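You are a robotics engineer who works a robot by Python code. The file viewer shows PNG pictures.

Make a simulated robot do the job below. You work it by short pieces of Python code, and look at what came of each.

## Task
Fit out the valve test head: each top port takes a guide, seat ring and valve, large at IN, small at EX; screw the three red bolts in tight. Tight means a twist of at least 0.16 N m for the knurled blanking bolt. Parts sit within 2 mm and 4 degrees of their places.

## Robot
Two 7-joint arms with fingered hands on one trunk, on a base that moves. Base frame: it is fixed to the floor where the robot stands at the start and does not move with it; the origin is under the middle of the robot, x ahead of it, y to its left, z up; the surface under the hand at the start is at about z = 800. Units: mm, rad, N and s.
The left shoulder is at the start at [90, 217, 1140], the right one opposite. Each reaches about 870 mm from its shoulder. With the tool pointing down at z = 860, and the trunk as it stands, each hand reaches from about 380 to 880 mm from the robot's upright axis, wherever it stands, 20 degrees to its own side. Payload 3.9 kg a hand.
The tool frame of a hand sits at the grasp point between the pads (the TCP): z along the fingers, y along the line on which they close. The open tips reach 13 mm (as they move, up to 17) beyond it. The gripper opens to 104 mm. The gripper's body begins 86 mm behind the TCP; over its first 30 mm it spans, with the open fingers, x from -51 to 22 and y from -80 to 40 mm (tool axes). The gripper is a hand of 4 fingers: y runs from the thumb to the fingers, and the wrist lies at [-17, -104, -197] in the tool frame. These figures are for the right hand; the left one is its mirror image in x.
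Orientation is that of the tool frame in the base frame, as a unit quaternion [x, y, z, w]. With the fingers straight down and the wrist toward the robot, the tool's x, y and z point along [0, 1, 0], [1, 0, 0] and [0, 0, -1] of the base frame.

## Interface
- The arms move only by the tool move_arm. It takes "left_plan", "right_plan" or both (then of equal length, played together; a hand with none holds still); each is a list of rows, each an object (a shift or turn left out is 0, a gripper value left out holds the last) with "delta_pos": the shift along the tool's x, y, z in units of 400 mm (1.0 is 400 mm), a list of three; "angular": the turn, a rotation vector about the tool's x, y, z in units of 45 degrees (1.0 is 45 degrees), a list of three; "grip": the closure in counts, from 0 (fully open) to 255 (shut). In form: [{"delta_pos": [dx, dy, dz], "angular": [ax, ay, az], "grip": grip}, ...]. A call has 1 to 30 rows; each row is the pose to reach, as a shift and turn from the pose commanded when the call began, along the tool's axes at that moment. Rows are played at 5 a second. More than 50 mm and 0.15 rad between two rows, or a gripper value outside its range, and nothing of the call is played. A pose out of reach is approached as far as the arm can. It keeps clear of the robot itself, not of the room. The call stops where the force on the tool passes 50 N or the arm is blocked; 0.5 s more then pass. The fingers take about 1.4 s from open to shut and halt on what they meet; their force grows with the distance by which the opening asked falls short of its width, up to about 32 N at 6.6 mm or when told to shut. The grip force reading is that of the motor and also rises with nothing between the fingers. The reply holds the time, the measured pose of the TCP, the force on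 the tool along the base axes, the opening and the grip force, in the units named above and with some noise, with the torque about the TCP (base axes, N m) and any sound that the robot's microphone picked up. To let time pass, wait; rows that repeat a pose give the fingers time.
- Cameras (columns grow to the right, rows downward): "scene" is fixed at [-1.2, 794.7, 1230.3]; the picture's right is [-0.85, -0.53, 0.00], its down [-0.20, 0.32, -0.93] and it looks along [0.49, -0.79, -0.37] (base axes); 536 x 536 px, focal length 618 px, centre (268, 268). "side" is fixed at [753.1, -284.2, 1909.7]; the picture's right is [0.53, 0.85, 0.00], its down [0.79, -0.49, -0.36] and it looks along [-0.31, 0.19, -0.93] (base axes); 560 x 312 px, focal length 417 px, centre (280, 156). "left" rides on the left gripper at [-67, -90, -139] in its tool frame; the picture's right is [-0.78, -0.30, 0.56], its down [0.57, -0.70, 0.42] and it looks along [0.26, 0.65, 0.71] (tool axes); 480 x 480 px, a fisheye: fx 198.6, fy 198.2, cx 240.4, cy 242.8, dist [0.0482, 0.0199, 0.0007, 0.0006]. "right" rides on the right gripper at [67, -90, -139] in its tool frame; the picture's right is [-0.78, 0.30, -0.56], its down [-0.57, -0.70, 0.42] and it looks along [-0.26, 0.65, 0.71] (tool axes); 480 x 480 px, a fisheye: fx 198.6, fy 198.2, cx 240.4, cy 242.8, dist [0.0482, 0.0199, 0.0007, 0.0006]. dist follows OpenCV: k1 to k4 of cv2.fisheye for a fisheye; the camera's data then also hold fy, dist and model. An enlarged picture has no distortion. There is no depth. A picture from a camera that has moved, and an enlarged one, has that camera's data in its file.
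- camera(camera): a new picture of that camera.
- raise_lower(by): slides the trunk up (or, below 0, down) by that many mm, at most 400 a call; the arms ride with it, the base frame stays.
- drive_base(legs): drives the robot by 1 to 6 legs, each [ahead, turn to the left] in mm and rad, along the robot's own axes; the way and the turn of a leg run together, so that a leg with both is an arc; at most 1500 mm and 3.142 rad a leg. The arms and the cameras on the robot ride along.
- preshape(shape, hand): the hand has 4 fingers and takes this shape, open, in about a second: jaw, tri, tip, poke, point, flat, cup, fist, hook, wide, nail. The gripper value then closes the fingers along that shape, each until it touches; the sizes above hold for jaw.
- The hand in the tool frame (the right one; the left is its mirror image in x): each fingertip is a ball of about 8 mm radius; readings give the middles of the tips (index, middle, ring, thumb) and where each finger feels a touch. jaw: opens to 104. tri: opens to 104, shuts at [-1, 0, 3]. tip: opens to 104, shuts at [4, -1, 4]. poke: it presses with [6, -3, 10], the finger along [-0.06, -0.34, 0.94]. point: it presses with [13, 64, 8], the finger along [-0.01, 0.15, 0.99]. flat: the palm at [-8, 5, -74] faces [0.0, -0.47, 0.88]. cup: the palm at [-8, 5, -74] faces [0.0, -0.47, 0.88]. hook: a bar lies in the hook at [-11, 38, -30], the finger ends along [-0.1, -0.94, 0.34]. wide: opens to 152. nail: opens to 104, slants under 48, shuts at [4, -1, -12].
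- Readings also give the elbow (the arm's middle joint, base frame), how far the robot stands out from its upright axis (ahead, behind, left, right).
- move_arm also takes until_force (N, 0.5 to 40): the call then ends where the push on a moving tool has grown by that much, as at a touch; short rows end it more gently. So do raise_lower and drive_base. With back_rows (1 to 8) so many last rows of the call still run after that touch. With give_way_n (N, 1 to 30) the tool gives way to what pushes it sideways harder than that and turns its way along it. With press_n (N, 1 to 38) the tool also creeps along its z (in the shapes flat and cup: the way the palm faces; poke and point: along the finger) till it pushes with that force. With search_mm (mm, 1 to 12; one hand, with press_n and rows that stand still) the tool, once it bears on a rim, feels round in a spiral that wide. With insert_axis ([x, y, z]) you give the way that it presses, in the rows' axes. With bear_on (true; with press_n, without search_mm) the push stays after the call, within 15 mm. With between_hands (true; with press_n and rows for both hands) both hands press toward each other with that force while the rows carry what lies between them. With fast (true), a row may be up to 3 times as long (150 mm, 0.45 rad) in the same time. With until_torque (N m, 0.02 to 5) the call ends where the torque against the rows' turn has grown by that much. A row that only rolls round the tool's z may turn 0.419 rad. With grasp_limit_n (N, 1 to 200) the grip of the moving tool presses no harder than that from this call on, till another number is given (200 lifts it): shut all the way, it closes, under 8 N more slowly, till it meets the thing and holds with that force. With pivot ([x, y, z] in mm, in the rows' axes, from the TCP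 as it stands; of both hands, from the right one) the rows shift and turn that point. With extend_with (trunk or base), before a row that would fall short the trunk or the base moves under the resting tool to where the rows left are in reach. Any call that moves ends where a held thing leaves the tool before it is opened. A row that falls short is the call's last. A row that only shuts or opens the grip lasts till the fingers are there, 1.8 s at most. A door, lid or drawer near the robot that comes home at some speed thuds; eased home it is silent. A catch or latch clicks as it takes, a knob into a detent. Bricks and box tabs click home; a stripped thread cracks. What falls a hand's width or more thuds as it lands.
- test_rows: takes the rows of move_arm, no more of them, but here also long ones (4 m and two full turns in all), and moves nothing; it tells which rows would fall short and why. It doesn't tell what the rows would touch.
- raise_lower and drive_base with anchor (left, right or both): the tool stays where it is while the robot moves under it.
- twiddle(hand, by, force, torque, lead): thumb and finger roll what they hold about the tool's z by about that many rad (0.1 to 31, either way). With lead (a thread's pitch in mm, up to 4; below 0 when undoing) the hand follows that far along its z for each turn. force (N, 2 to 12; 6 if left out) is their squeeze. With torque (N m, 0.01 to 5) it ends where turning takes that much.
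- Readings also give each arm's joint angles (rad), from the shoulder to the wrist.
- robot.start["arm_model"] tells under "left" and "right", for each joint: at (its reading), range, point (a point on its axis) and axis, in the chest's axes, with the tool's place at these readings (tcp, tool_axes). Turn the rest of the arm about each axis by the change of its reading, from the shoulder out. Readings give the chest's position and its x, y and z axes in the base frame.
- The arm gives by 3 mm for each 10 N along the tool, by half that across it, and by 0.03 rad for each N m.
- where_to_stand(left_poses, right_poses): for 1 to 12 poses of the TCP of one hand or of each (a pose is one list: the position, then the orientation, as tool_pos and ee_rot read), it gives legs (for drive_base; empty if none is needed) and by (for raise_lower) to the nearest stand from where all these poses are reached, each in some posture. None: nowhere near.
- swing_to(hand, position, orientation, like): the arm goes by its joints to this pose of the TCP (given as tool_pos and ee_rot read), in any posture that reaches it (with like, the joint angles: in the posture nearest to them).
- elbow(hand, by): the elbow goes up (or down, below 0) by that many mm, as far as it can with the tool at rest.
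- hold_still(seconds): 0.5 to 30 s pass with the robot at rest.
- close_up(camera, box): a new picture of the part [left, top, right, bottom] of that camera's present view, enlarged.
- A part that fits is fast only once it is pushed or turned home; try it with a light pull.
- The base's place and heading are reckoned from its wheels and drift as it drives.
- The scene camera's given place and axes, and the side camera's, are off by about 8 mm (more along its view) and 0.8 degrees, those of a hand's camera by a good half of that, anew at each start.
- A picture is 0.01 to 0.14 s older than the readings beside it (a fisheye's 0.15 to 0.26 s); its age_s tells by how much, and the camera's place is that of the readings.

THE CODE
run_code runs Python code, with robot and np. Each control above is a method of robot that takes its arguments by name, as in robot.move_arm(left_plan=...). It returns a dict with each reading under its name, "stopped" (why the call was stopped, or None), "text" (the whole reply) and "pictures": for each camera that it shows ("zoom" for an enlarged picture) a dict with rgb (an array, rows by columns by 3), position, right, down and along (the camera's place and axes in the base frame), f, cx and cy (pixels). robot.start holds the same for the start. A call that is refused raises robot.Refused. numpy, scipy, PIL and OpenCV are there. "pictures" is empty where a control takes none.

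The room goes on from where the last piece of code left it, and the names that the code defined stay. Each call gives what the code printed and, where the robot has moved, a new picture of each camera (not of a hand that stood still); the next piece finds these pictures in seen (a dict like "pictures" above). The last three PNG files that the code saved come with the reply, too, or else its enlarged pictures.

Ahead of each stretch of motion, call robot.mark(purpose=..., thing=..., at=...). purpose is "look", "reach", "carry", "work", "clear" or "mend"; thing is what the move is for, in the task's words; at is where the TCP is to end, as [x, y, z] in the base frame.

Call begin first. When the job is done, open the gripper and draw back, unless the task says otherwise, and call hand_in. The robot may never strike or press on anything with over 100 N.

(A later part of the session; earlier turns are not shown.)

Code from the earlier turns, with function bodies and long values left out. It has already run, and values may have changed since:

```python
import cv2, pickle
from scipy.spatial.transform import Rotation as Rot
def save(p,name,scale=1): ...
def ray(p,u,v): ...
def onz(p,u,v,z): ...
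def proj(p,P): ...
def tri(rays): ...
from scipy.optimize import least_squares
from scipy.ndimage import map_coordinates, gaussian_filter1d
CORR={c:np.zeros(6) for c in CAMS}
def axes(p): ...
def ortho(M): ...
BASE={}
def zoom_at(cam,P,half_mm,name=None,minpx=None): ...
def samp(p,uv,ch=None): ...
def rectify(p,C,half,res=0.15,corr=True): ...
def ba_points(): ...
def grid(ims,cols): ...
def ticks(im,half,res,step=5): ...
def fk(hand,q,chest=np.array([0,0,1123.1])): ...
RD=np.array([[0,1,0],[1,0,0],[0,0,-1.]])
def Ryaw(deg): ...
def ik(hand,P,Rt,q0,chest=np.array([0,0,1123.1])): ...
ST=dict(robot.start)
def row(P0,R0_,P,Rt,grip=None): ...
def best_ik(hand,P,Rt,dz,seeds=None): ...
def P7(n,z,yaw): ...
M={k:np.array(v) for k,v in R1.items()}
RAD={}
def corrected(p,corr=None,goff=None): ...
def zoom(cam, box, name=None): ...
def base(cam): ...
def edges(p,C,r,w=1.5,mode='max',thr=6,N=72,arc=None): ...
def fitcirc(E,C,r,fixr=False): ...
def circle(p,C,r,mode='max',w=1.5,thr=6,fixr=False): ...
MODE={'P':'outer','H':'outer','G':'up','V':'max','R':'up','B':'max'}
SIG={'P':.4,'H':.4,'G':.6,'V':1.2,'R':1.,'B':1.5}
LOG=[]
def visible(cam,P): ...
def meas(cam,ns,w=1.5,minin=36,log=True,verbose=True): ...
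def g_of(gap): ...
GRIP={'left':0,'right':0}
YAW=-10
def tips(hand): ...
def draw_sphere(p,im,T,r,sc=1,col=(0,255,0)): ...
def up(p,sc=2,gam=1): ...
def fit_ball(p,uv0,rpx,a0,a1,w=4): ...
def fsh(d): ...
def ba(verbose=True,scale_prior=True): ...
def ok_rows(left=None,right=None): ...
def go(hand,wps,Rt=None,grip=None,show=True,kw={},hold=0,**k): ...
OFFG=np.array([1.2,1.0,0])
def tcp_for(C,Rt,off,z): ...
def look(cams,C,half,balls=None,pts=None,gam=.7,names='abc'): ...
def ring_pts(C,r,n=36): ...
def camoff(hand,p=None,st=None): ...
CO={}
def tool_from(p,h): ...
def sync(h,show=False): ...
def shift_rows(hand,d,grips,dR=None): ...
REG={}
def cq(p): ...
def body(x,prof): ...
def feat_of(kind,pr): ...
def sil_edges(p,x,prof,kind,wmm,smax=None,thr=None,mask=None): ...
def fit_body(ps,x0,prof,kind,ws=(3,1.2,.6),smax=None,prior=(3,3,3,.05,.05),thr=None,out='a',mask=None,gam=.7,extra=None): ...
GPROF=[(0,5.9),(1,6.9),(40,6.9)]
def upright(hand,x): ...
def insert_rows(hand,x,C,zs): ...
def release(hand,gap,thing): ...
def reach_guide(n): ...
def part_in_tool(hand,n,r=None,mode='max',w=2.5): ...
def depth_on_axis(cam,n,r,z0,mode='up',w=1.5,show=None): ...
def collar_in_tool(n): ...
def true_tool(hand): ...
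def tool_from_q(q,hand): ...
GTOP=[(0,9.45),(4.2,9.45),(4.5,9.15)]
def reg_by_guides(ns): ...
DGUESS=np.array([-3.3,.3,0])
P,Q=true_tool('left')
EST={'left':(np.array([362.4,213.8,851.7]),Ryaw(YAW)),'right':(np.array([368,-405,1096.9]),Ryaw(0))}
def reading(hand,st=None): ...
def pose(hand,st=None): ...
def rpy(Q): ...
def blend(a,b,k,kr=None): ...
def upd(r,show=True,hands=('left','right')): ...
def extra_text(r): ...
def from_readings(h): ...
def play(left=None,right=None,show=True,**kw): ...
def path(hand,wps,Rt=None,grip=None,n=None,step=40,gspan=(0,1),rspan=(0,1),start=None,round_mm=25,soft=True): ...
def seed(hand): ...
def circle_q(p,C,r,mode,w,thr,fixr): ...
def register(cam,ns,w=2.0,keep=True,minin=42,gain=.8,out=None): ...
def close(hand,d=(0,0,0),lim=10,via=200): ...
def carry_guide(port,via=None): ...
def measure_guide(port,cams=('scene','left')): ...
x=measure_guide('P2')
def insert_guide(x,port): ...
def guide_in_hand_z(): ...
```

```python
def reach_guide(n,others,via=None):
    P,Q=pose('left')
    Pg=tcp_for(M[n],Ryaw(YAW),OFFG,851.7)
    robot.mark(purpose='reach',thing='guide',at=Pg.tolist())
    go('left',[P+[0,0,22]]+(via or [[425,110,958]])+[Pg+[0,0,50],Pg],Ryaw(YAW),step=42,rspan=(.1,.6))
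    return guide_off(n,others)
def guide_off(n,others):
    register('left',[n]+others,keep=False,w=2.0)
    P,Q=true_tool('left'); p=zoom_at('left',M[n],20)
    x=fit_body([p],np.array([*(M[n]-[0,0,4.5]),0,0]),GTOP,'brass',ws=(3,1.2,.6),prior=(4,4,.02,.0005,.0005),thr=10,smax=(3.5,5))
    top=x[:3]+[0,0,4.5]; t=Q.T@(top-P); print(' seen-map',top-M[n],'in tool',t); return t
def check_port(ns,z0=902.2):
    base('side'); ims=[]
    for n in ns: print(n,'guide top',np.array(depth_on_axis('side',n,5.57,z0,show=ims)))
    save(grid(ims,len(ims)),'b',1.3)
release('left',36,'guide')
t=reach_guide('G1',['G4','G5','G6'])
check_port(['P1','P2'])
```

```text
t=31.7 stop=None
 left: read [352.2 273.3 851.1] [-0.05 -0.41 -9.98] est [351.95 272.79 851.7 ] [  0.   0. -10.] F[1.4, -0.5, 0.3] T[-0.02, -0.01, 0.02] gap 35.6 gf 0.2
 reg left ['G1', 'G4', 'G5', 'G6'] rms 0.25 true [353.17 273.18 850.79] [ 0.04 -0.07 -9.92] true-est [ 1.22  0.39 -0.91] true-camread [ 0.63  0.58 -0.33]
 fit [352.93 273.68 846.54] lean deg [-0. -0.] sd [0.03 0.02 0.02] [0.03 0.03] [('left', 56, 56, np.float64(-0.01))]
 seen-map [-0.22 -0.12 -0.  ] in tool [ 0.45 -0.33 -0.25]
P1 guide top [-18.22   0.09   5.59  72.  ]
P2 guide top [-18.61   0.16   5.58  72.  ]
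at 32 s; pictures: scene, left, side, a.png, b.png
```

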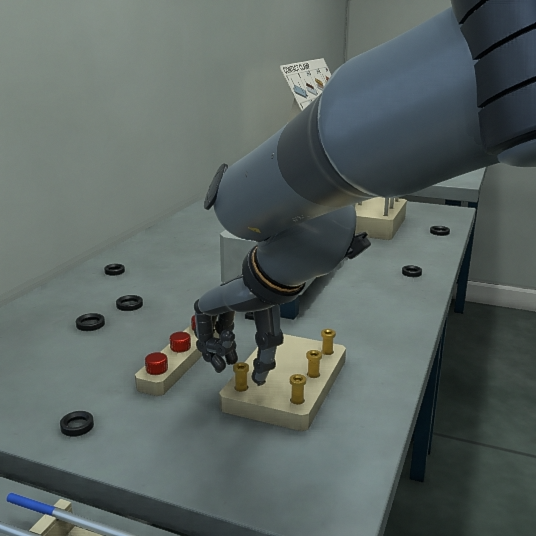

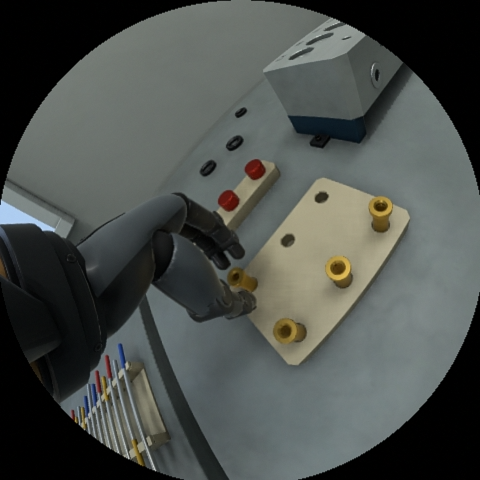

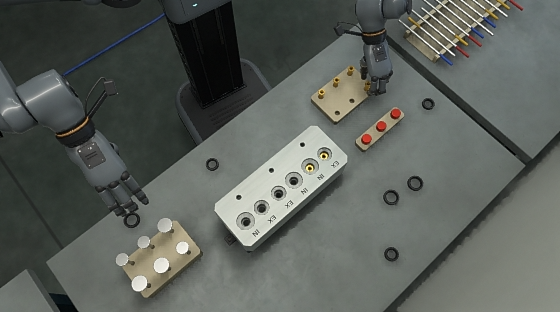

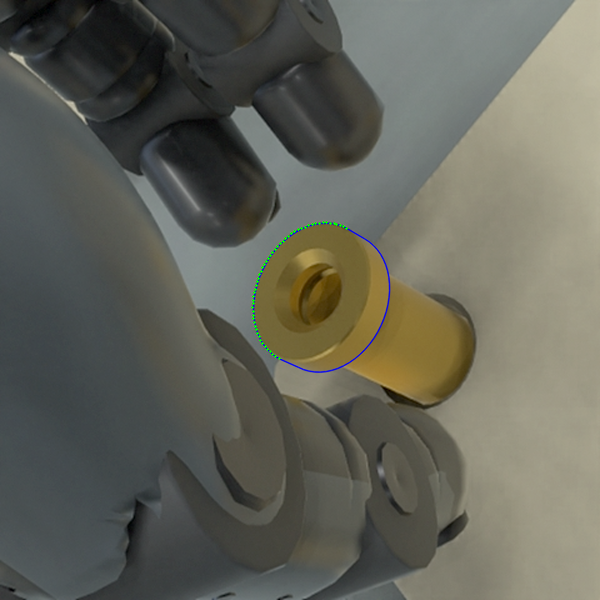

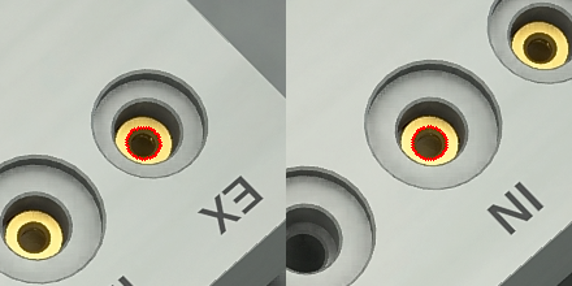

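```python
OFFG=np.array([1.2,1.4,0])
def grab_guide(t):
    P,Q=pose('left'); d=Q@(t-OFFG); d[2]=851.7-P[2]
    if np.linalg.norm(d)<.7: d=np.zeros(3)
    print(' shift',d); close('left',d)
grab_guide(t)
carry_guide('P3',via=[[430,90,988]])
x=measure_guide('P3')
```

```text
shift [-1.83 -0.44  0.91]
t=33.2 stop=None
 left: read [350.7 271.2 851.9] [ 0.04 -0.48 -9.98] est [351.34 272.74 851.7 ] [ 0.02 -0.03 -9.96] F[1.0, 0.0, -0.6] T[0.01, 0.0, -0.01] gap 10.9 gf 7.0
  [[-7.7, 12.8, 4.7], [10.9, 12.2, 4.8], [30.5, -6.2, -54.2], [0.5, -16.0, 3.4]] [[-4.1, 6.9, 3.9], [8.2, 6.3, 3.8], None, [-0.1, -8.5, 2.9]]
t=36.8 stop=None
 left: read [500.6 -82.5 974.5] [-0.24 -0.1  -9.98] est [503.25 -81.89 975.  ] [  0.   0. -10.] F[-0.6, -0.3, -0.1] T[0.0, 0.02, -0.02] gap 9.4 gf 6.7
 reg left ['P2', 'P4', 'P5', 'P6', 'H1', 'H2', 'H3'] rms 0.33 true [501.65 -83.51 976.55] [ 0.03  0.03 -9.96] true-est [-1.6  -1.62  1.55] true-camread [-0.12 -0.71  1.8 ]
 fit [501.84 -82.34 929.61] lean deg [0.47 0.55] sd [0.06 0.05 0.06] [0.2  0.16] [('scene', 82, 91, np.float64(-0.14)), ('left', 52, 53, np.float64(0.03))]
 fit [502.   -82.28 929.6 ] lean deg [-0.04  0.5 ] sd [0.04 0.03 0.04] [0.11 0.1 ] [('scene', 87, 89, np.float64(0.01)), ('left', 66, 79, np.float64(0.02))]
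 bottom - port [-2.21 -1.23  9.22] in tool [ 1.27  0.14 46.96]
at 37 s; pictures: scene, left, side, a.png
```

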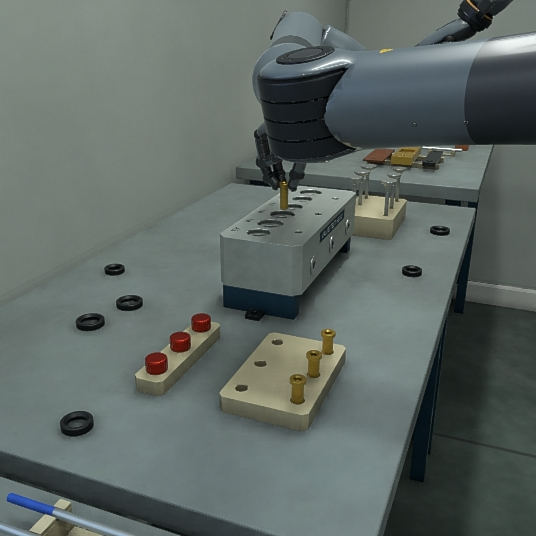

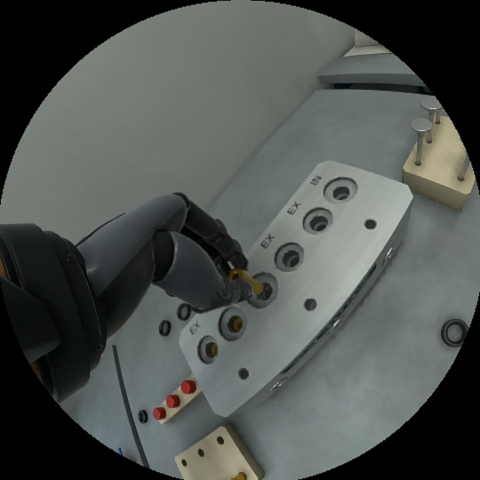

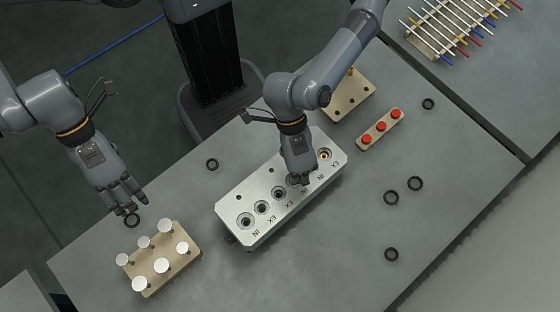

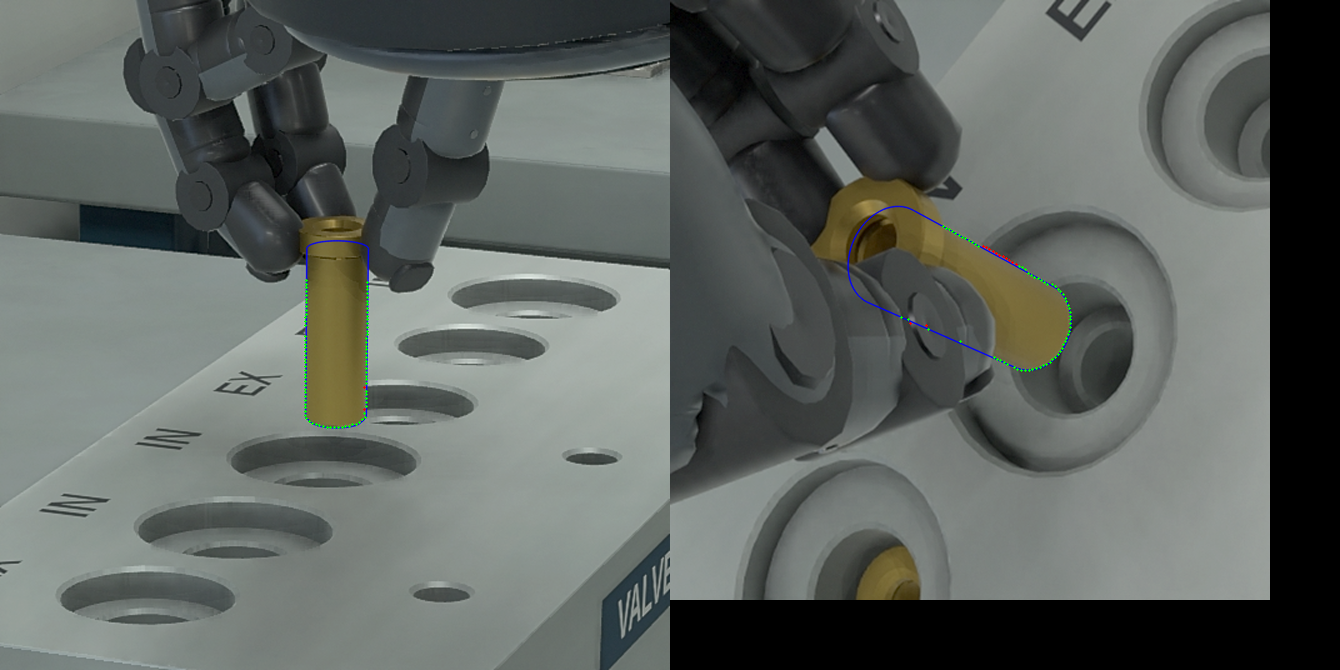

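```python
def inserted(r,hand='left'):
    F=np.array(ST[hand+'_ft_force']); return r['stopped'] is None and np.linalg.norm(F)<4 and sum(t is not None for t in (ST.get(hand+'_touch') or []))>=2
r=insert_guide(x,'P3')
look(['scene'],M['P3']+[0,0,5],35,None,None,names='c')
if inserted(r):
    release('left',36,'guide')
    t=reach_guide('G4',['G5','G6'],via=[[425,100,958]])
    check_port(['P1','P2','P3'])
```

```text
t=38.9 stop=None
 left: read [504.  -81.1 933.5] [ 0.4   0.12 -9.98] est [503.9  -82.69 934.5 ] [ 0.5   0.14 -9.98] F[0.0, -0.8, 0.5] T[0.02, -0.02, 0.01] gap 10.4 gf 7.0
  [[-4.4, 7.7, 4.6], [8.1, 8.1, 3.8], None, [1.5, -8.0, 2.5]]
t=43.8 stop=None
 left: read [283.7 262.2 848.6] [-0.06 -0.25 -9.98] est [282.5 261.  851.7] [  0.   0. -10.] F[-0.5, 0.3, 0.5] T[-0.03, -0.03, 0.02] gap 35.8 gf 0.1
 reg left [] rms None true [282.5 261.  851.7] [ -0.  -0. -10.] true-est [0. 0. 0.] true-camread [-2.57 -2.26  2.2 ]
 fit [283.02 260.83 846.53] lean deg [0. 0.] sd [0.03 0.03 0.02] [0.03 0.03] [('left', 57, 57, np.float64(0.01))]
 seen-map [-1.07 -1.11  0.  ] in tool [-0.08  0.54  0.67]
P1 guide top [-18.22   0.09   5.59  72.  ]
P2 guide top [-18.61   0.15   5.58  72.  ]
P3 guide top [-18.34   0.02   5.59  72.  ]
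at 44 s; pictures: scene, left, side, c.png, a.png, b.png
```

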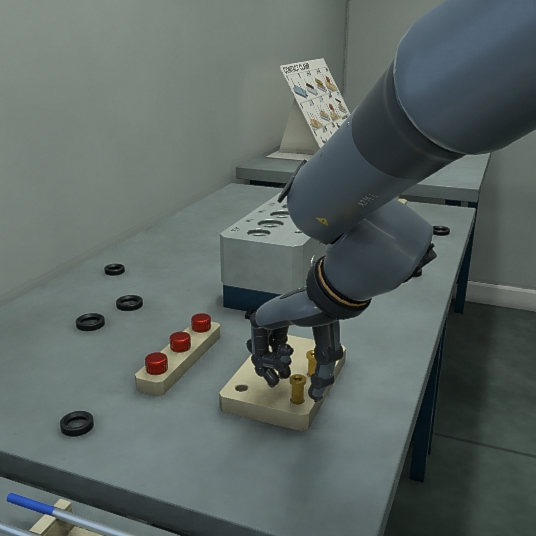

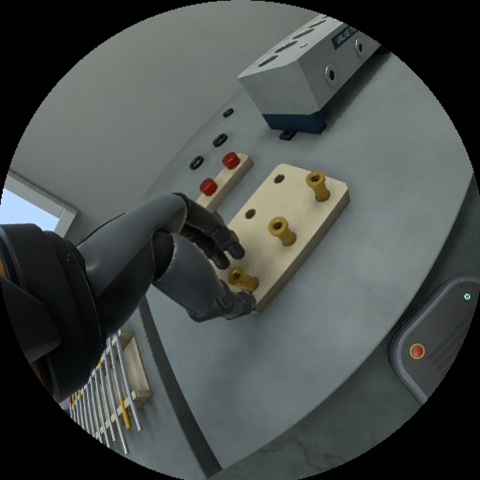

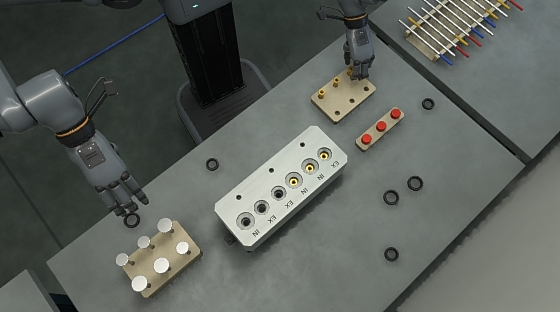

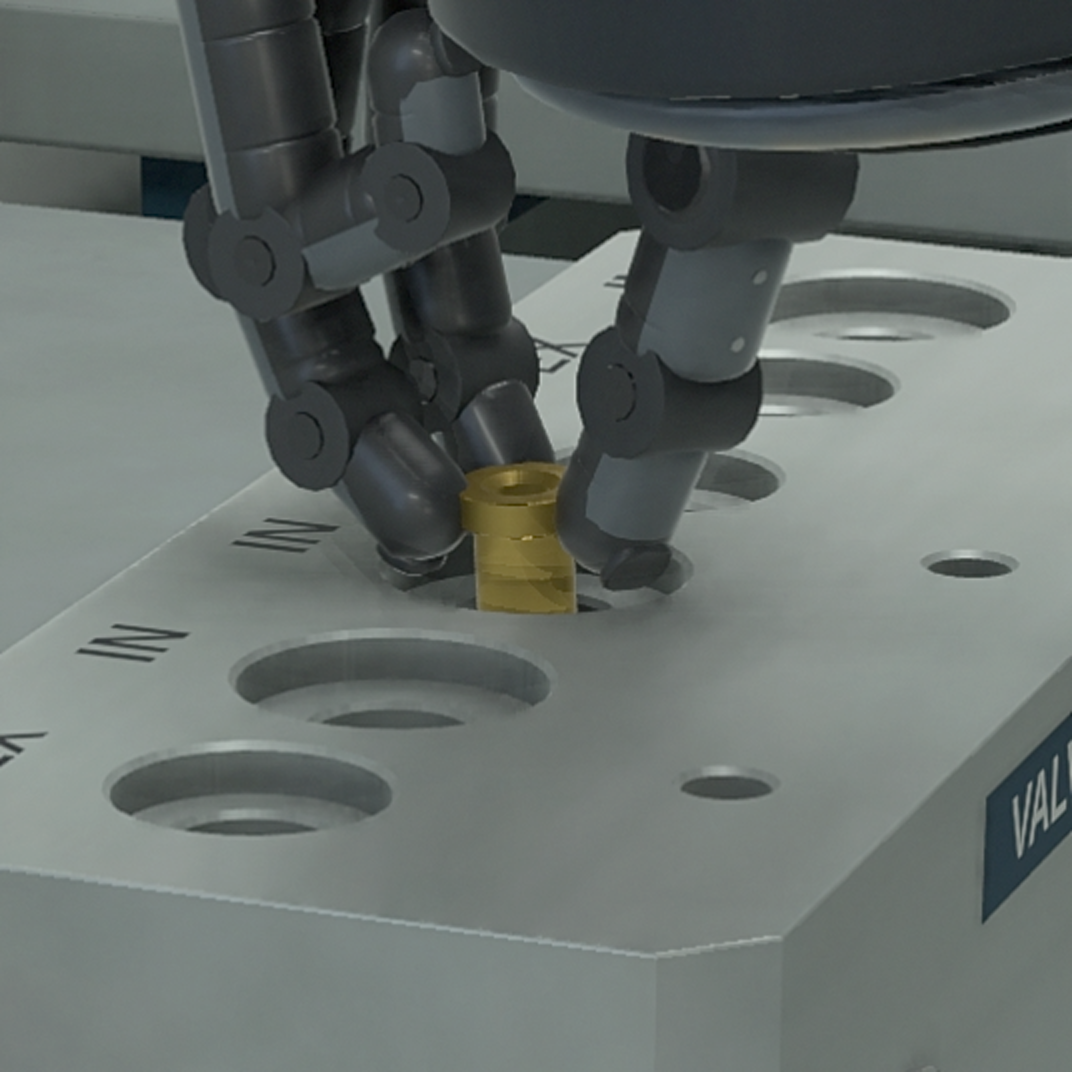

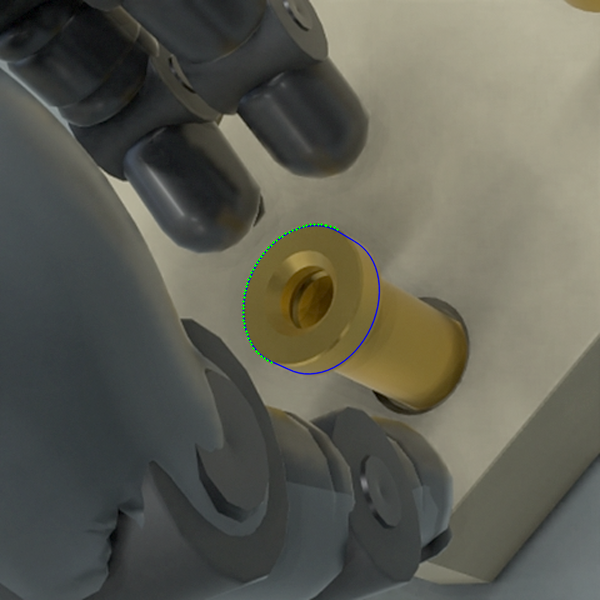

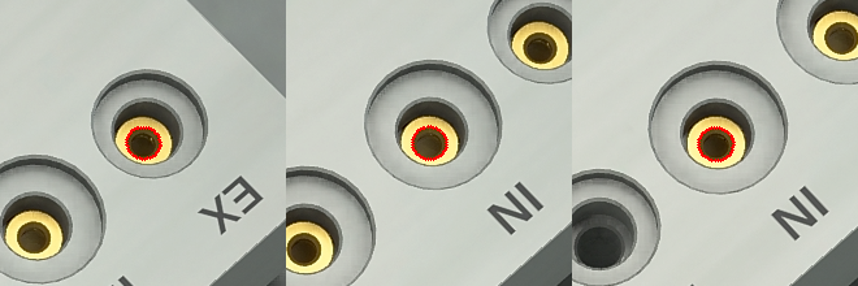

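```python
def tip_offset(hand,cam='scene',ks=((1,7.45,(-30,70)),(3,8.1,(115,185))),out='a'):
    """shift of the real fingertips against the estimate, across the camera's view"""
    T=tips(hand); base(cam); p=zoom_at(cam,T[[0,1,3,3]].mean(0),40); q=corrected(p); im=up(p,1.5,.7)
    ppm=p['f']/((T[3]-q['position'])@q['along']); ds=[]
    for k,rad,arc in ks:
        uv=proj(q,T[k])[0]; best=None; th=np.radians(np.linspace(*arc,24)); E=np.stack([np.cos(th),np.sin(th)],1)
        g=np.arange(-3.5,3.51,.15)*ppm; L=np.log(p['rgb'].mean(2)+10)
        DU,DV=np.meshgrid(g,g); C=uv+np.stack([DU.ravel(),DV.ravel()],1)
        def s_(r): 
            X=C[:,None,:]+E[None]*r; return map_coordinates(L,[X[...,1]-.5,X[...,0]-.5],order=1,mode='nearest')
        sc=np.clip(s_(rad*ppm+1.2)-s_(rad*ppm-1.2),-.1,.35).mean(1); i=np.argmax(sc)
        ds.append((C[i]-uv)/ppm); print('  tip',k,'right,down',ds[-1],round(sc[i],2))
        cv2.circle(im,(int(C[i][0]*1.5*16),int(C[i][1]*1.5*16)),int(rad*ppm*1.5*16),(0,255,0),1,cv2.LINE_AA,4)
    save(im,out); return np.mean(ds,0)
d=tip_offset('left')
for n in ('G4','G5','G6'):
    p=zoom_at('left',M[n],20); xx=fit_body([p],np.array([*(M[n]-[0,0,4.5]),0,0]),GTOP,'brass',ws=(3,1.2,.6),prior=(4,4,.02,.0005,.0005),thr=10,smax=(3.5,5),out=None); print(n,xx[:3]+[0,0,4.5]-M[n])
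```

```text
tip 1 right,down [-3.35  3.1 ] 0.32
  tip 3 right,down [-3.35  3.4 ] 0.28
 fit [283.01 260.83 846.53] lean deg [0. 0.] sd [0.03 0.03 0.02] [0.03 0.03] [('left', 56, 57, np.float64(0.0))]
G4 [-1.07 -1.11  0.  ]
 fit [293.28 200.49 846.56] lean deg [ 0. -0.] sd [0.03 0.03 0.02] [0.03 0.03] [('left', 56, 56, np.float64(0.01))]
G5 [-0.91 -2.25  0.  ]
 fit [303.44 140.16 846.59] lean deg [ 0. -0.] sd [0.04 0.03 0.02] [0.03 0.03] [('left', 50, 50, np.float64(0.0))]
G6 [-0.88 -3.44  0.  ]
at 44 s; pictures: a.png
```

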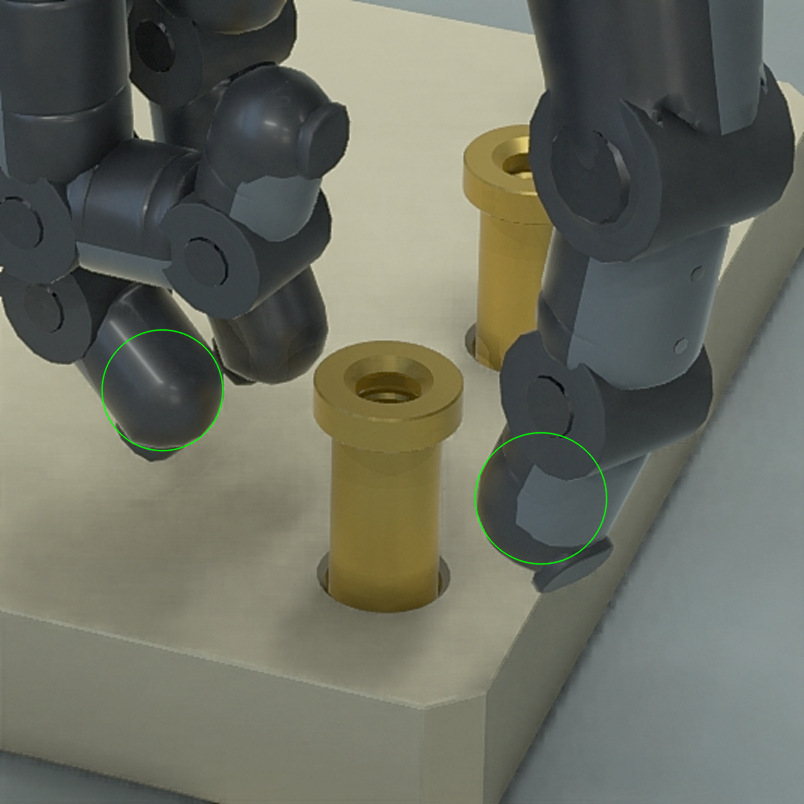

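```python
EST['left']=(np.array([285.4,263.0,848.8]),Ryaw(YAW))
def close(hand,d=(0,0,0),lim=10,via=None):
    via=GRIP[hand]+12 if via is None else via
    r=play(**{hand:shift_rows(hand,d,[via,255] if np.linalg.norm(d)>0 else [255])},grasp_limit_n=lim); print(' ',ST[hand+'_fingertips'],ST.get(hand+'_touch')); return r
close('left',np.array([282.5,261.0,851.5])-EST['left'][0])
def carry_guide(port,via=None):
    Ph=tcp_for(M[port],Ryaw(YAW),np.array([1.0,0.8,0]),975)
    robot.mark(purpose='carry',thing='guide',at=[Ph[0],Ph[1],935])
    P,Q=pose('left')
    go('left',[P+[0,0,70]]+via+[Ph+[0,0,12],Ph],Ryaw(YAW),step=38,hold=1)
def settle_est(hand,true=None,k=.5):
    """the commanded pose: between the tracked one, the readings and the seen one"""
    rd=blend(reading(hand),tool_from(BASE[hand],hand),.5)
    return blend(blend(PREV[hand],rd,.25,.25),true,k,.3) if true is not None else blend(PREV[hand],rd,.5,.3)
PREV={}
def measure_guide(port,cams=('scene','left')):
    PREV['left']=pose('left')
    register('left',[n for n in['P1','P2','P3','P4','P5','P6','H1','H2','H3'] if n!=port],minin=50)
    P,Q=true_tool('left'); x0=np.array([*(P+Q@[1.0,0.8,45.3]),0,0])
    for c in cams:
        if c!='left': base(c)
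    ps=[zoom_at(c,x0[:3]+[0,0,18],32) for c in cams]
    x=fit_body(ps,x0,GPROF,'brass',ws=(3.5,1.5),smax=(0,33),out=None,prior=(3,3,1,.05,.05))
    x=fit_body(ps,x,GPROF,'any',ws=(.8,.5),smax=(0,33),thr=5,prior=(3,3,1,.05,.05))
    EST['left']=settle_est('left',(P,Q),.55)
    print(' bottom - port',x[:3]-M[port],'in tool',Q.T@(x[:3]-P),'est - true',EST['left'][0]-P)
    x[:3]+=EST['left'][0]-P
    return x
carry_guide('P4',via=[[410,90,988]])
x=measure_guide('P4')
```

```text
t=45.9 stop=None
 left: read [281.6 260.  851.3] [ -0.13  -0.34 -10.07] est [282.5 261.  851.5] [  0.   0. -10.] F[0.9, -0.3, -0.6] T[0.0, -0.02, -0.01] gap 12.1 gf 10.1
  [[-7.3, 12.0, 4.0], [11.6, 12.7, 4.1], [29.8, -7.2, -59.1], [-0.4, -13.8, 2.2]] [[-3.0, 8.3, 4.1], [7.4, 8.4, 3.6], None, [1.1, -7.8, 1.6]]
t=50.0 stop=None
 left: read [ 510.1 -132.3  976.5] [  0.03  -0.32 -10.14] est [ 511.72 -131.32  975.  ] [  0.   0. -10.] F[0.1, -0.1, -0.4] T[0.01, 0.0, 0.0] gap 12.0 gf 9.9
 reg left ['P1', 'P2', 'P3', 'P5', 'P6', 'H1', 'H2', 'H3'] rms 0.27 true [ 511.65 -133.14  978.59] [ 0.08 -0.07 -9.98] true-est [-0.08 -1.83  3.59] true-camread [ 0.2  -0.55  1.4 ]
 fit [ 512.99 -130.97  932.53] lean deg [-0.37  0.16] sd [0.06 0.05 0.07] [0.19 0.15] [('scene', 90, 90, np.float64(-0.15)), ('left', 59, 59, np.float64(-0.02))]
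 fit [ 512.82 -131.09  933.03] lean deg [0.08 0.55] sd [0.05 0.04 0.08] [0.15 0.11] [('scene', 72, 75, np.float64(0.02)), ('left', 76, 81, np.float64(0.0))]
 bottom - port [ 0.14 -0.62 12.64] in tool [ 2.16  0.75 45.57] est - true [-0.07  0.7  -1.41]
at 50 s; pictures: scene, left, side, a.png
```

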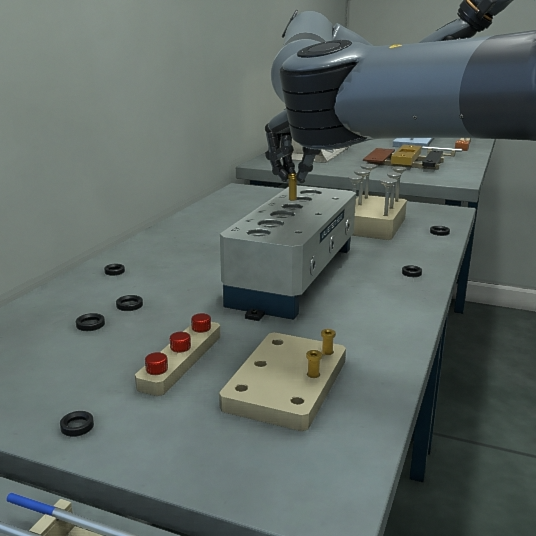

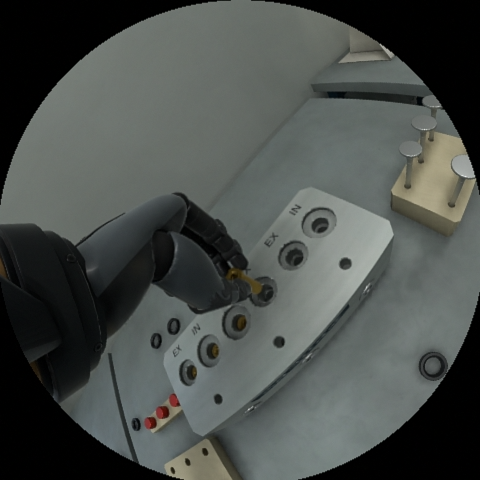

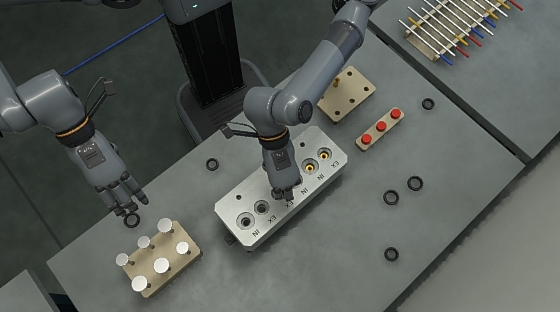

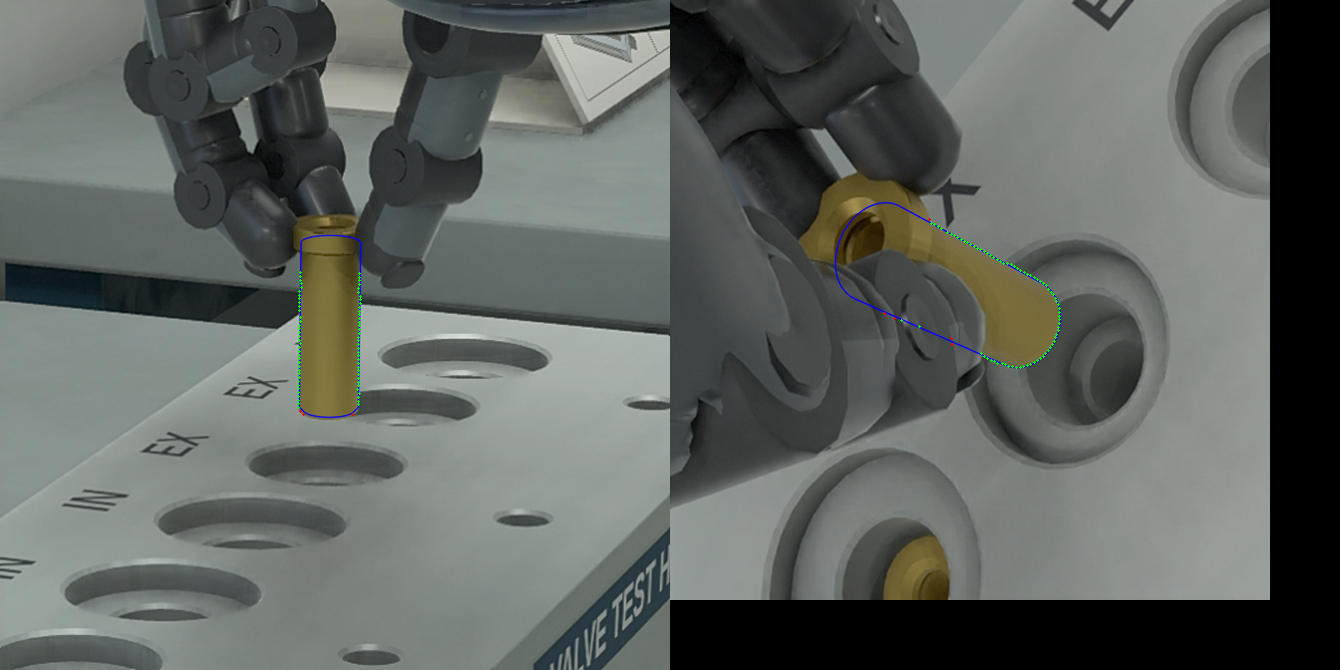

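```python
import re, ast
def tips_at(hand,d):
    t=robot.test_rows(**{hand+'_plan':[{'delta_pos':[float(v)/400 for v in d],'angular':[0,0,0]}]})['text']
    m=re.search(hand+r' fingertips at the last pose[^\[]*(\[\[.*?\]\])',t); return np.array(ast.literal_eval(m.group(1)))
def commanded(hand,verbose=False):
    rng=np.random.default_rng(1); D=[np.array(s)*np.array([700,700,700])+rng.uniform(-9,9,3) for s in[(1,0,0),(-1,0,0),(0,1,0),(0,-1,0),(0,0,1),(0,0,-1)]]+[rng.uniform(-9,9,3) for _ in range(3)]
    ft=np.array(ST[hand+'_fingertips']); A=np.concatenate([ft+d for d in D]); B=np.concatenate([tips_at(hand,d) for d in D])
    Rr,_=Rot.align_vectors(B-B.mean(0),A-A.mean(0)); Q=Rr.as_matrix(); P=B.mean(0)-Q@A.mean(0)
    res=A@Q.T+P-B
    if verbose: print(' commanded',P,rpy(Q),'rms',res.std().round(2))
    return P,Q
import time; t0=time.time()
c=commanded('left',True); print(time.time()-t0); print('est',EST['left'][0],rpy(EST['left'][1]))
c=commanded('right',True)
```

```text
commanded [ 508.86 -133.02  977.51] [ -0.11  -0.28 -10.06] rms 0.39
2.6351377964019775
est [ 511.57 -132.45  977.18] [  0.03  -0.08 -10.01]
 commanded [ 369.99 -403.45 1097.75] [ 0.07 -0.05  0.02] rms 0.36
at 50 s; pictures: scene, side
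```

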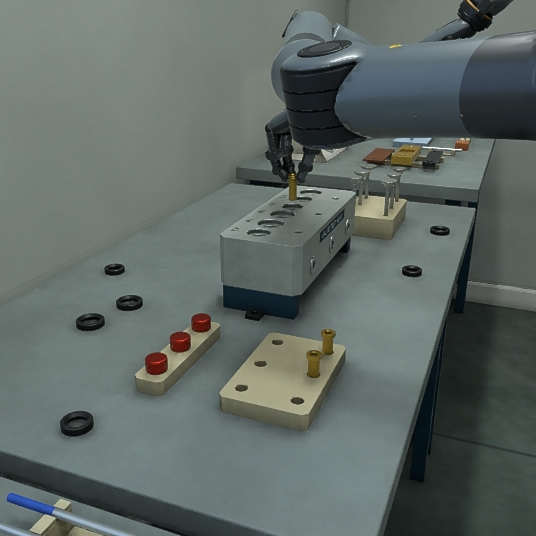

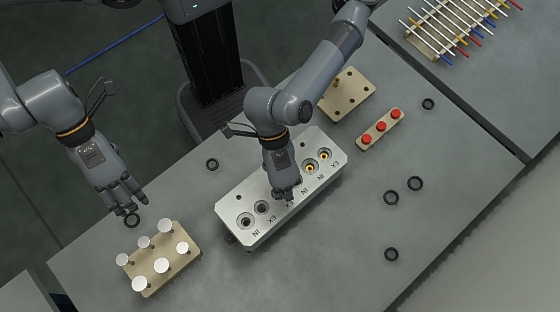

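```python
CMD={h:commanded(h) for h in('left','right')}
BIAS={'left':[(np.array([282,261,852.]),np.array([1.85,1.7,-.6]))],'right':[(np.array([370,-403,1097.]),np.array([-1.5,-1.2,0.]))]}
def bias(h,P):
    L=BIAS[h]; w=np.array([(1+.25*i)/(np.linalg.norm(P-a)**2+25**2)**1.5 for i,(a,b) in enumerate(L)])
    return (w[:,None]*np.array([b for a,b in L])).sum(0)/w.sum()
NOW={'left':None,'right':None}   # bias seen at the present stop
def pose(hand,st=None):
    if st is not None: return reading(hand,st)
    P,Q=CMD[hand]; return P+(NOW[hand] if NOW[hand] is not None else bias(hand,P)),Q.copy()
def saw(hand,P):
    NOW[hand]=np.array(P)-CMD[hand][0]; BIAS[hand].append((np.array(P),NOW[hand].copy()))
class _E(dict):
    def __getitem__(s,h): return pose(h)
    def __setitem__(s,h,v): pass
EST=_E()
def play(left=None,right=None,show=True,keep_bias=False,**kw):
    a={}
    if left and right:
        n=max(len(left),len(right)); left=left+[left[-1]]*(n-len(left)); right=right+[right[-1]]*(n-len(right))
    if left: a['left_plan']=left
    if right: a['right_plan']=right
    r=robot.move_arm(**a,**kw); upd(r,False); REG.clear()
    for h,rows in(('left',left),('right',right)):
        if not rows: continue
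        for x in rows:
            if 'grip' in x: GRIP[h]=x['grip']
        P,Q=CMD[h]; x=rows[-1]; d=Q@np.array(x.get('delta_pos',[0,0,0]))*400
        CMD[h]=(P+d,Q@Rot.from_rotvec(np.array(x.get('angular',[0,0,0]))*np.pi/4).as_matrix())
        if np.linalg.norm(d)>60 and not keep_bias: NOW[h]=None
        if r['stopped'] or any(k in kw for k in('press_n','give_way_n')) or np.linalg.norm(CMD[h][0]-reading(h)[0])>5:
            CMD[h]=commanded(h); print('  (commanded pose read back)',CMD[h][0])
    upd(r,show,[h for h,x in(('left',left),('right',right)) if x]); extra_text(r)
    return r
def go(hand,wps,Rt=None,grip=None,show=True,kw={},hold=0,**k):
    rows=rows_to(hand,wps,Rt,grip,hold,**k)
    ok_rows(**{hand:rows}); return play(**{hand:rows},show=show,**kw)
def rows_to(hand,wps,Rt=None,grip=None,hold=0,**k):
    P=pose(hand)[0]; b0=P-CMD[hand][0]; far=np.linalg.norm(np.array(wps[-1])-P)>60
    w=[np.array(a,float)-(bias(hand,np.array(a,float)) if far and np.linalg.norm(np.array(a)[:2]-P[:2])>3 else b0) for a in wps]
    rows=path(hand,w,Rt,grip,start=CMD[hand],**k); return rows+[rows[-1]]*hold
def register(cam,ns,w=2.5,keep=True,minin=42):
    x0=seed(cam); obs=[]; ps={}; P0=pose(cam)[0]
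    for n in ns:
        if visible(cam,M[n]):
            try: ps[n]=zoom_at(cam,M[n],RAD[n]+8)
            except robot.Refused: pass
    for ww in (w,1.0):
        obs=[]
        for n,p in ps.items():
            if n[0]=='G':
                sys_out=io.StringIO()
                with contextlib.redirect_stdout(sys_out):
                    try: xx=fit_body([p],np.array([*(M[n]-[0,0,4.5]),0,0]),GTOP,'brass',ws=(ww+1,1.2,.6),prior=(4,4,.02,.0005,.0005),thr=10,smax=(3.5,5),out=None)
                    except Exception: continue
                obs.append(dict(n=n,p=p,uv=proj(cq(p),xx[:3]+[0,0,4.5])[0],sig=1.0)); continue
            c,uv=circle_q(p,M[n],RAD[n],MODE[n[0]],ww,2.5 if n[0]=='R' else 4,False)
            good=c is not None and c[2]>=minin and abs(c[1]-RAD[n])<.35+.15*(ww>1)
            if good: obs.append(dict(n=n,p={k:v for k,v in p.items() if k!='rgb'},uv=uv,sig=SIG[n[0]]*np.sqrt(72/c[2])*1.3,r=c[1]))
        def f(x):
            return np.concatenate([(x-x0)/[1.5,1.5,1.5,.004,.004,.004]]+[(proj(corrected(o['p'],CORR[cam]+x),M[o['n']])[0]-o['uv'])/o['sig'] for o in obs])
        s=least_squares(f,x0,x_scale=[1,1,1,.001,.001,.001],loss='soft_l1'); REG[cam]=s.x
    if keep and len(obs)>=3: LOG.extend([o for o in obs if 'r' in o])
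    T_=true_tool(cam)
    if len(obs)>=2: saw(cam,T_[0])
    print(' reg',cam,[o['n'] for o in obs],'rms',np.sqrt(np.mean(s.fun[6:]**2)).round(2) if obs else None,'true',T_[0],rpy(T_[1]),'true-est',T_[0]-P0,'true-cmd',T_[0]-CMD[cam][0],'true-camread',T_[0]-tool_from(BASE[cam],cam)[0])
    return obs
import io, contextlib
def measure_guide(port,cams=('scene','left')):
    register('left',[n for n in['P1','P2','P3','P4','P5','P6','H1','H2','H3'] if n!=port],minin=50)
    P,Q=true_tool('left'); x0=np.array([*(P+Q@[1.0,0.8,45.3]),0,0])
    for c in cams:
        if c!='left': base(c)
    ps=[zoom_at(c,x0[:3]+[0,0,18],32) for c in cams]
    x=fit_body(ps,x0,GPROF,'brass',ws=(3.5,1.5),smax=(0,33),out=None,prior=(3,3,1,.05,.05))
    x=fit_body(ps,x,GPROF,'any',ws=(.8,.5),smax=(0,33),thr=5,prior=(3,3,1,.05,.05))
    print(' bottom - port',x[:3]-M[port],'in tool',Q.T@(x[:3]-P))
    return x
def reach_guide(n,others,via):
    P,Q=pose('left'); Pg=tcp_for(M[n],Ryaw(YAW),OFFG,851.5)
    robot.mark(purpose='reach',thing='guide',at=Pg.tolist())
    go('left',[P+[0,0,22]]+via+[Pg+[0,0,50],Pg],Ryaw(YAW),step=42,rspan=(.1,.6),hold=1)
    return guide_off(n,others)
def grab_guide(t):
    P,Q=pose('left'); d=Q@(t-OFFG); d[2]=851.5-P[2]
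    if np.linalg.norm(d)<.8: d=np.zeros(3)
    print(' shift',d); close('left',d)
saw('left',[511.65,-133.14,978.59]); x=np.array([512.82,-131.09,933.03,np.radians(.0),np.radians(.45)])
r=insert_guide(x,'P4')
look(['scene'],M['P4']+[0,0,5],35,None,None,names='c')
if inserted(r):
    release('left',36,'guide')
    t=reach_guide('G5',['G6'],via=[[420,90,958]])
    print(tip_offset('left',out='d'))
    check_port(['P3','P4'])
```

```text
t=52.1 stop=None
 left: read [ 510.2 -132.7  933.7] [  0.32   0.03 -10.14] est [ 511.51 -132.88  934.5 ] [  0.34  -0.2  -10.06] F[1.2, -0.2, -0.6] T[0.0, 0.0, 0.05] gap 12.0 gf 10.0
  [[-3.1, 8.1, 3.9], [8.7, 9.2, 4.2], None, [1.0, -8.5, 2.0]]
t=57.2 stop=None
 left: read [291.6 200.  851.3] [ -0.16  -0.01 -10.14] est [292.61 201.8  851.5 ] [  0.   0. -10.] F[-0.5, 0.5, 0.6] T[0.03, -0.01, 0.0] gap 37.1 gf 0.1
 reg left ['G5', 'G6'] rms 0.07 true [292.52 200.2  851.52] [ -0.06  -0.   -10.07] true-est [-0.08 -1.6   0.01] true-cmd [ 1.77  0.09 -0.58] true-camread [ 0.48 -0.54 -0.53]
 fit [294.18 202.74 846.56] lean deg [-0.  0.] sd [0.03 0.03 0.02] [0.03 0.03] [('left', 56, 56, np.float64(-0.01))]
 seen-map [-0.01 -0.   -0.  ] in tool [2.79 1.19 0.46]
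  tip 1 right,down [-0.35  0.55] 0.33
  tip 3 right,down [ 0.25 -0.8 ] 0.35
[-0.05 -0.13]
P3 guide top [-18.34   0.02   5.59  72.  ]
P4 guide top [-18.47   0.13   5.58  72.  ]
at 57 s; pictures: scene, left, side, a.png, d.png, b.png
```

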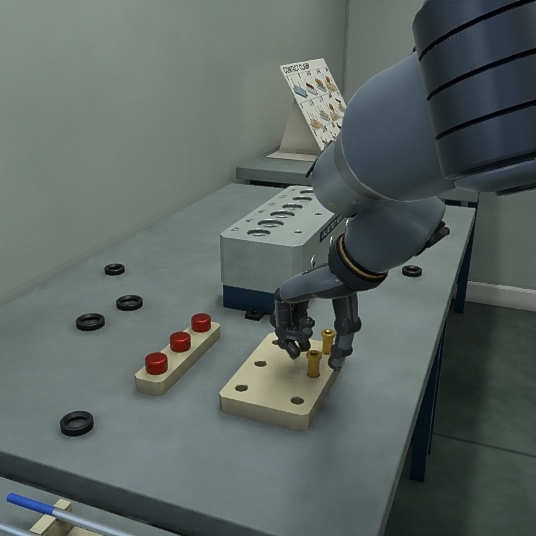

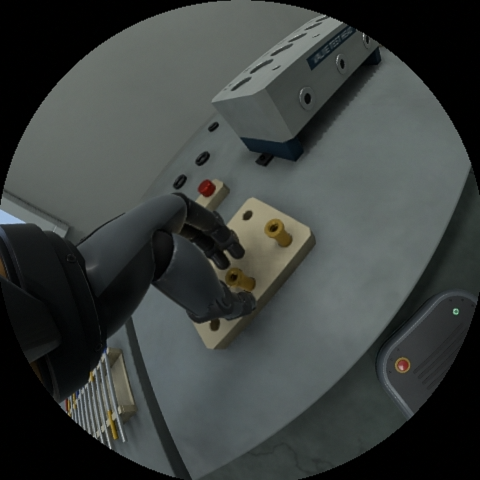

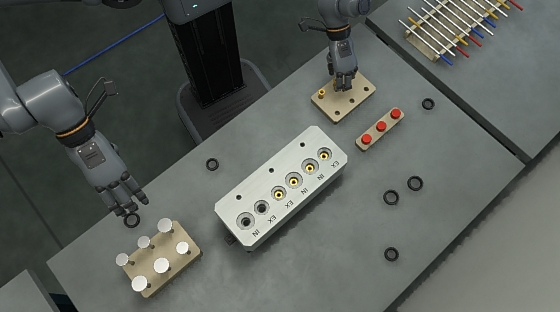

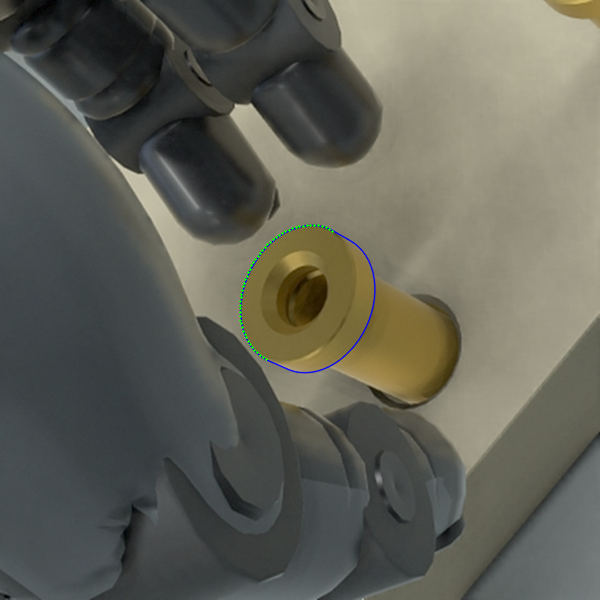

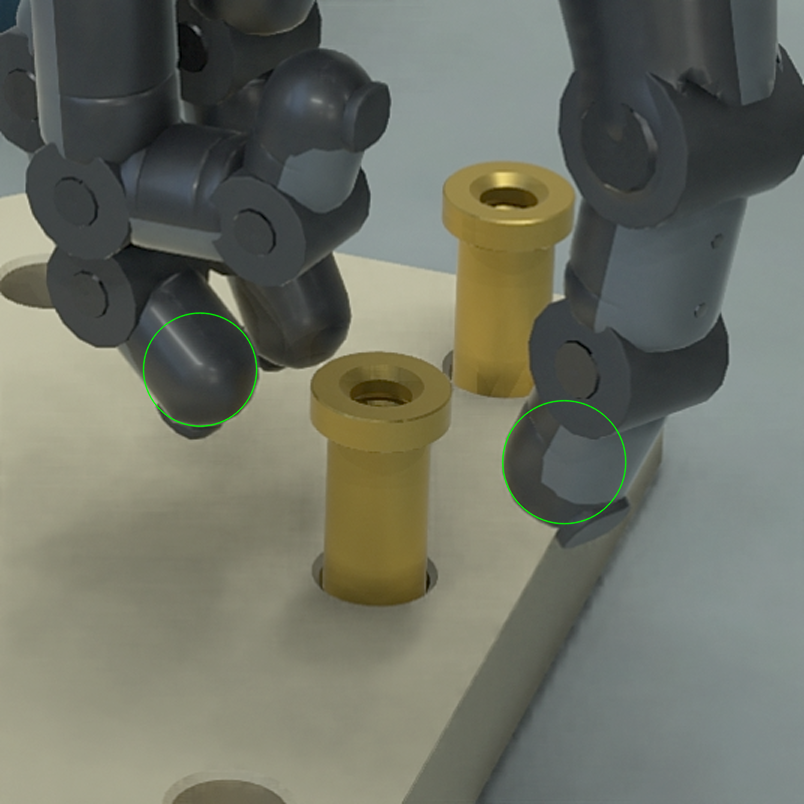

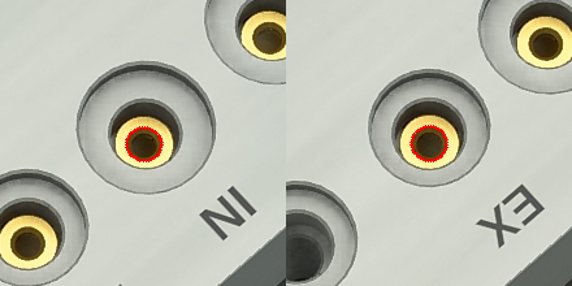

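```python
grab_guide(t)
carry_guide('P5',via=[[410,60,988]])
x=measure_guide('P5')
```

```text
shift [ 0.07  1.6  -0.02]
t=59.1 stop=None
 left: read [291.9 201.5 852.8] [ -0.16  -0.01 -10.14] est [292.59 201.8  851.5 ] [  0.   0. -10.] F[0.9, 0.0, 0.8] T[0.0, 0.01, 0.01] gap 12.7 gf 7.0
  [[-7.6, 12.5, 4.0], [11.2, 10.4, 3.6], [30.3, -7.4, -53.7], [-0.2, -16.9, 3.2]] [[-5.1, 5.6, 4.1], [8.5, 5.8, 4.3], None, [0.9, -9.5, 1.7]]
t=63.2 stop=None
 left: read [ 520.3 -185.9  974.4] [  0.     0.   -10.14] est [ 521.   -185.64  975.  ] [  0.   0. -10.] F[-0.5, 0.1, -0.7] T[-0.02, 0.0, -0.02] gap 10.9 gf 6.4
 reg left ['P1', 'P2', 'P3', 'P4', 'P6', 'H1', 'H2', 'H3'] rms 0.27 true [ 521.04 -185.81  974.69] [  0.15   0.18 -10.03] true-est [ 0.03 -0.17 -0.31] true-cmd [ 2.82 -0.29  0.76] true-camread [ 0.71 -2.2   0.55]
 fit [ 520.07 -185.31  927.81] lean deg [0.6  1.47] sd [0.06 0.05 0.07] [0.2  0.16] [('scene', 84, 86, np.float64(-0.15)), ('left', 59, 60, np.float64(-0.01))]
 fit [ 520.19 -185.31  927.81] lean deg [0.35 1.51] sd [0.04 0.03 0.05] [0.14 0.11] [('scene', 86, 86, np.float64(-0.01)), ('left', 79, 84, np.float64(0.01))]
 bottom - port [-1.77 -0.52  7.43] in tool [ 0.22 -0.77 46.88]
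at 63 s; pictures: scene, left, side, a.png
```

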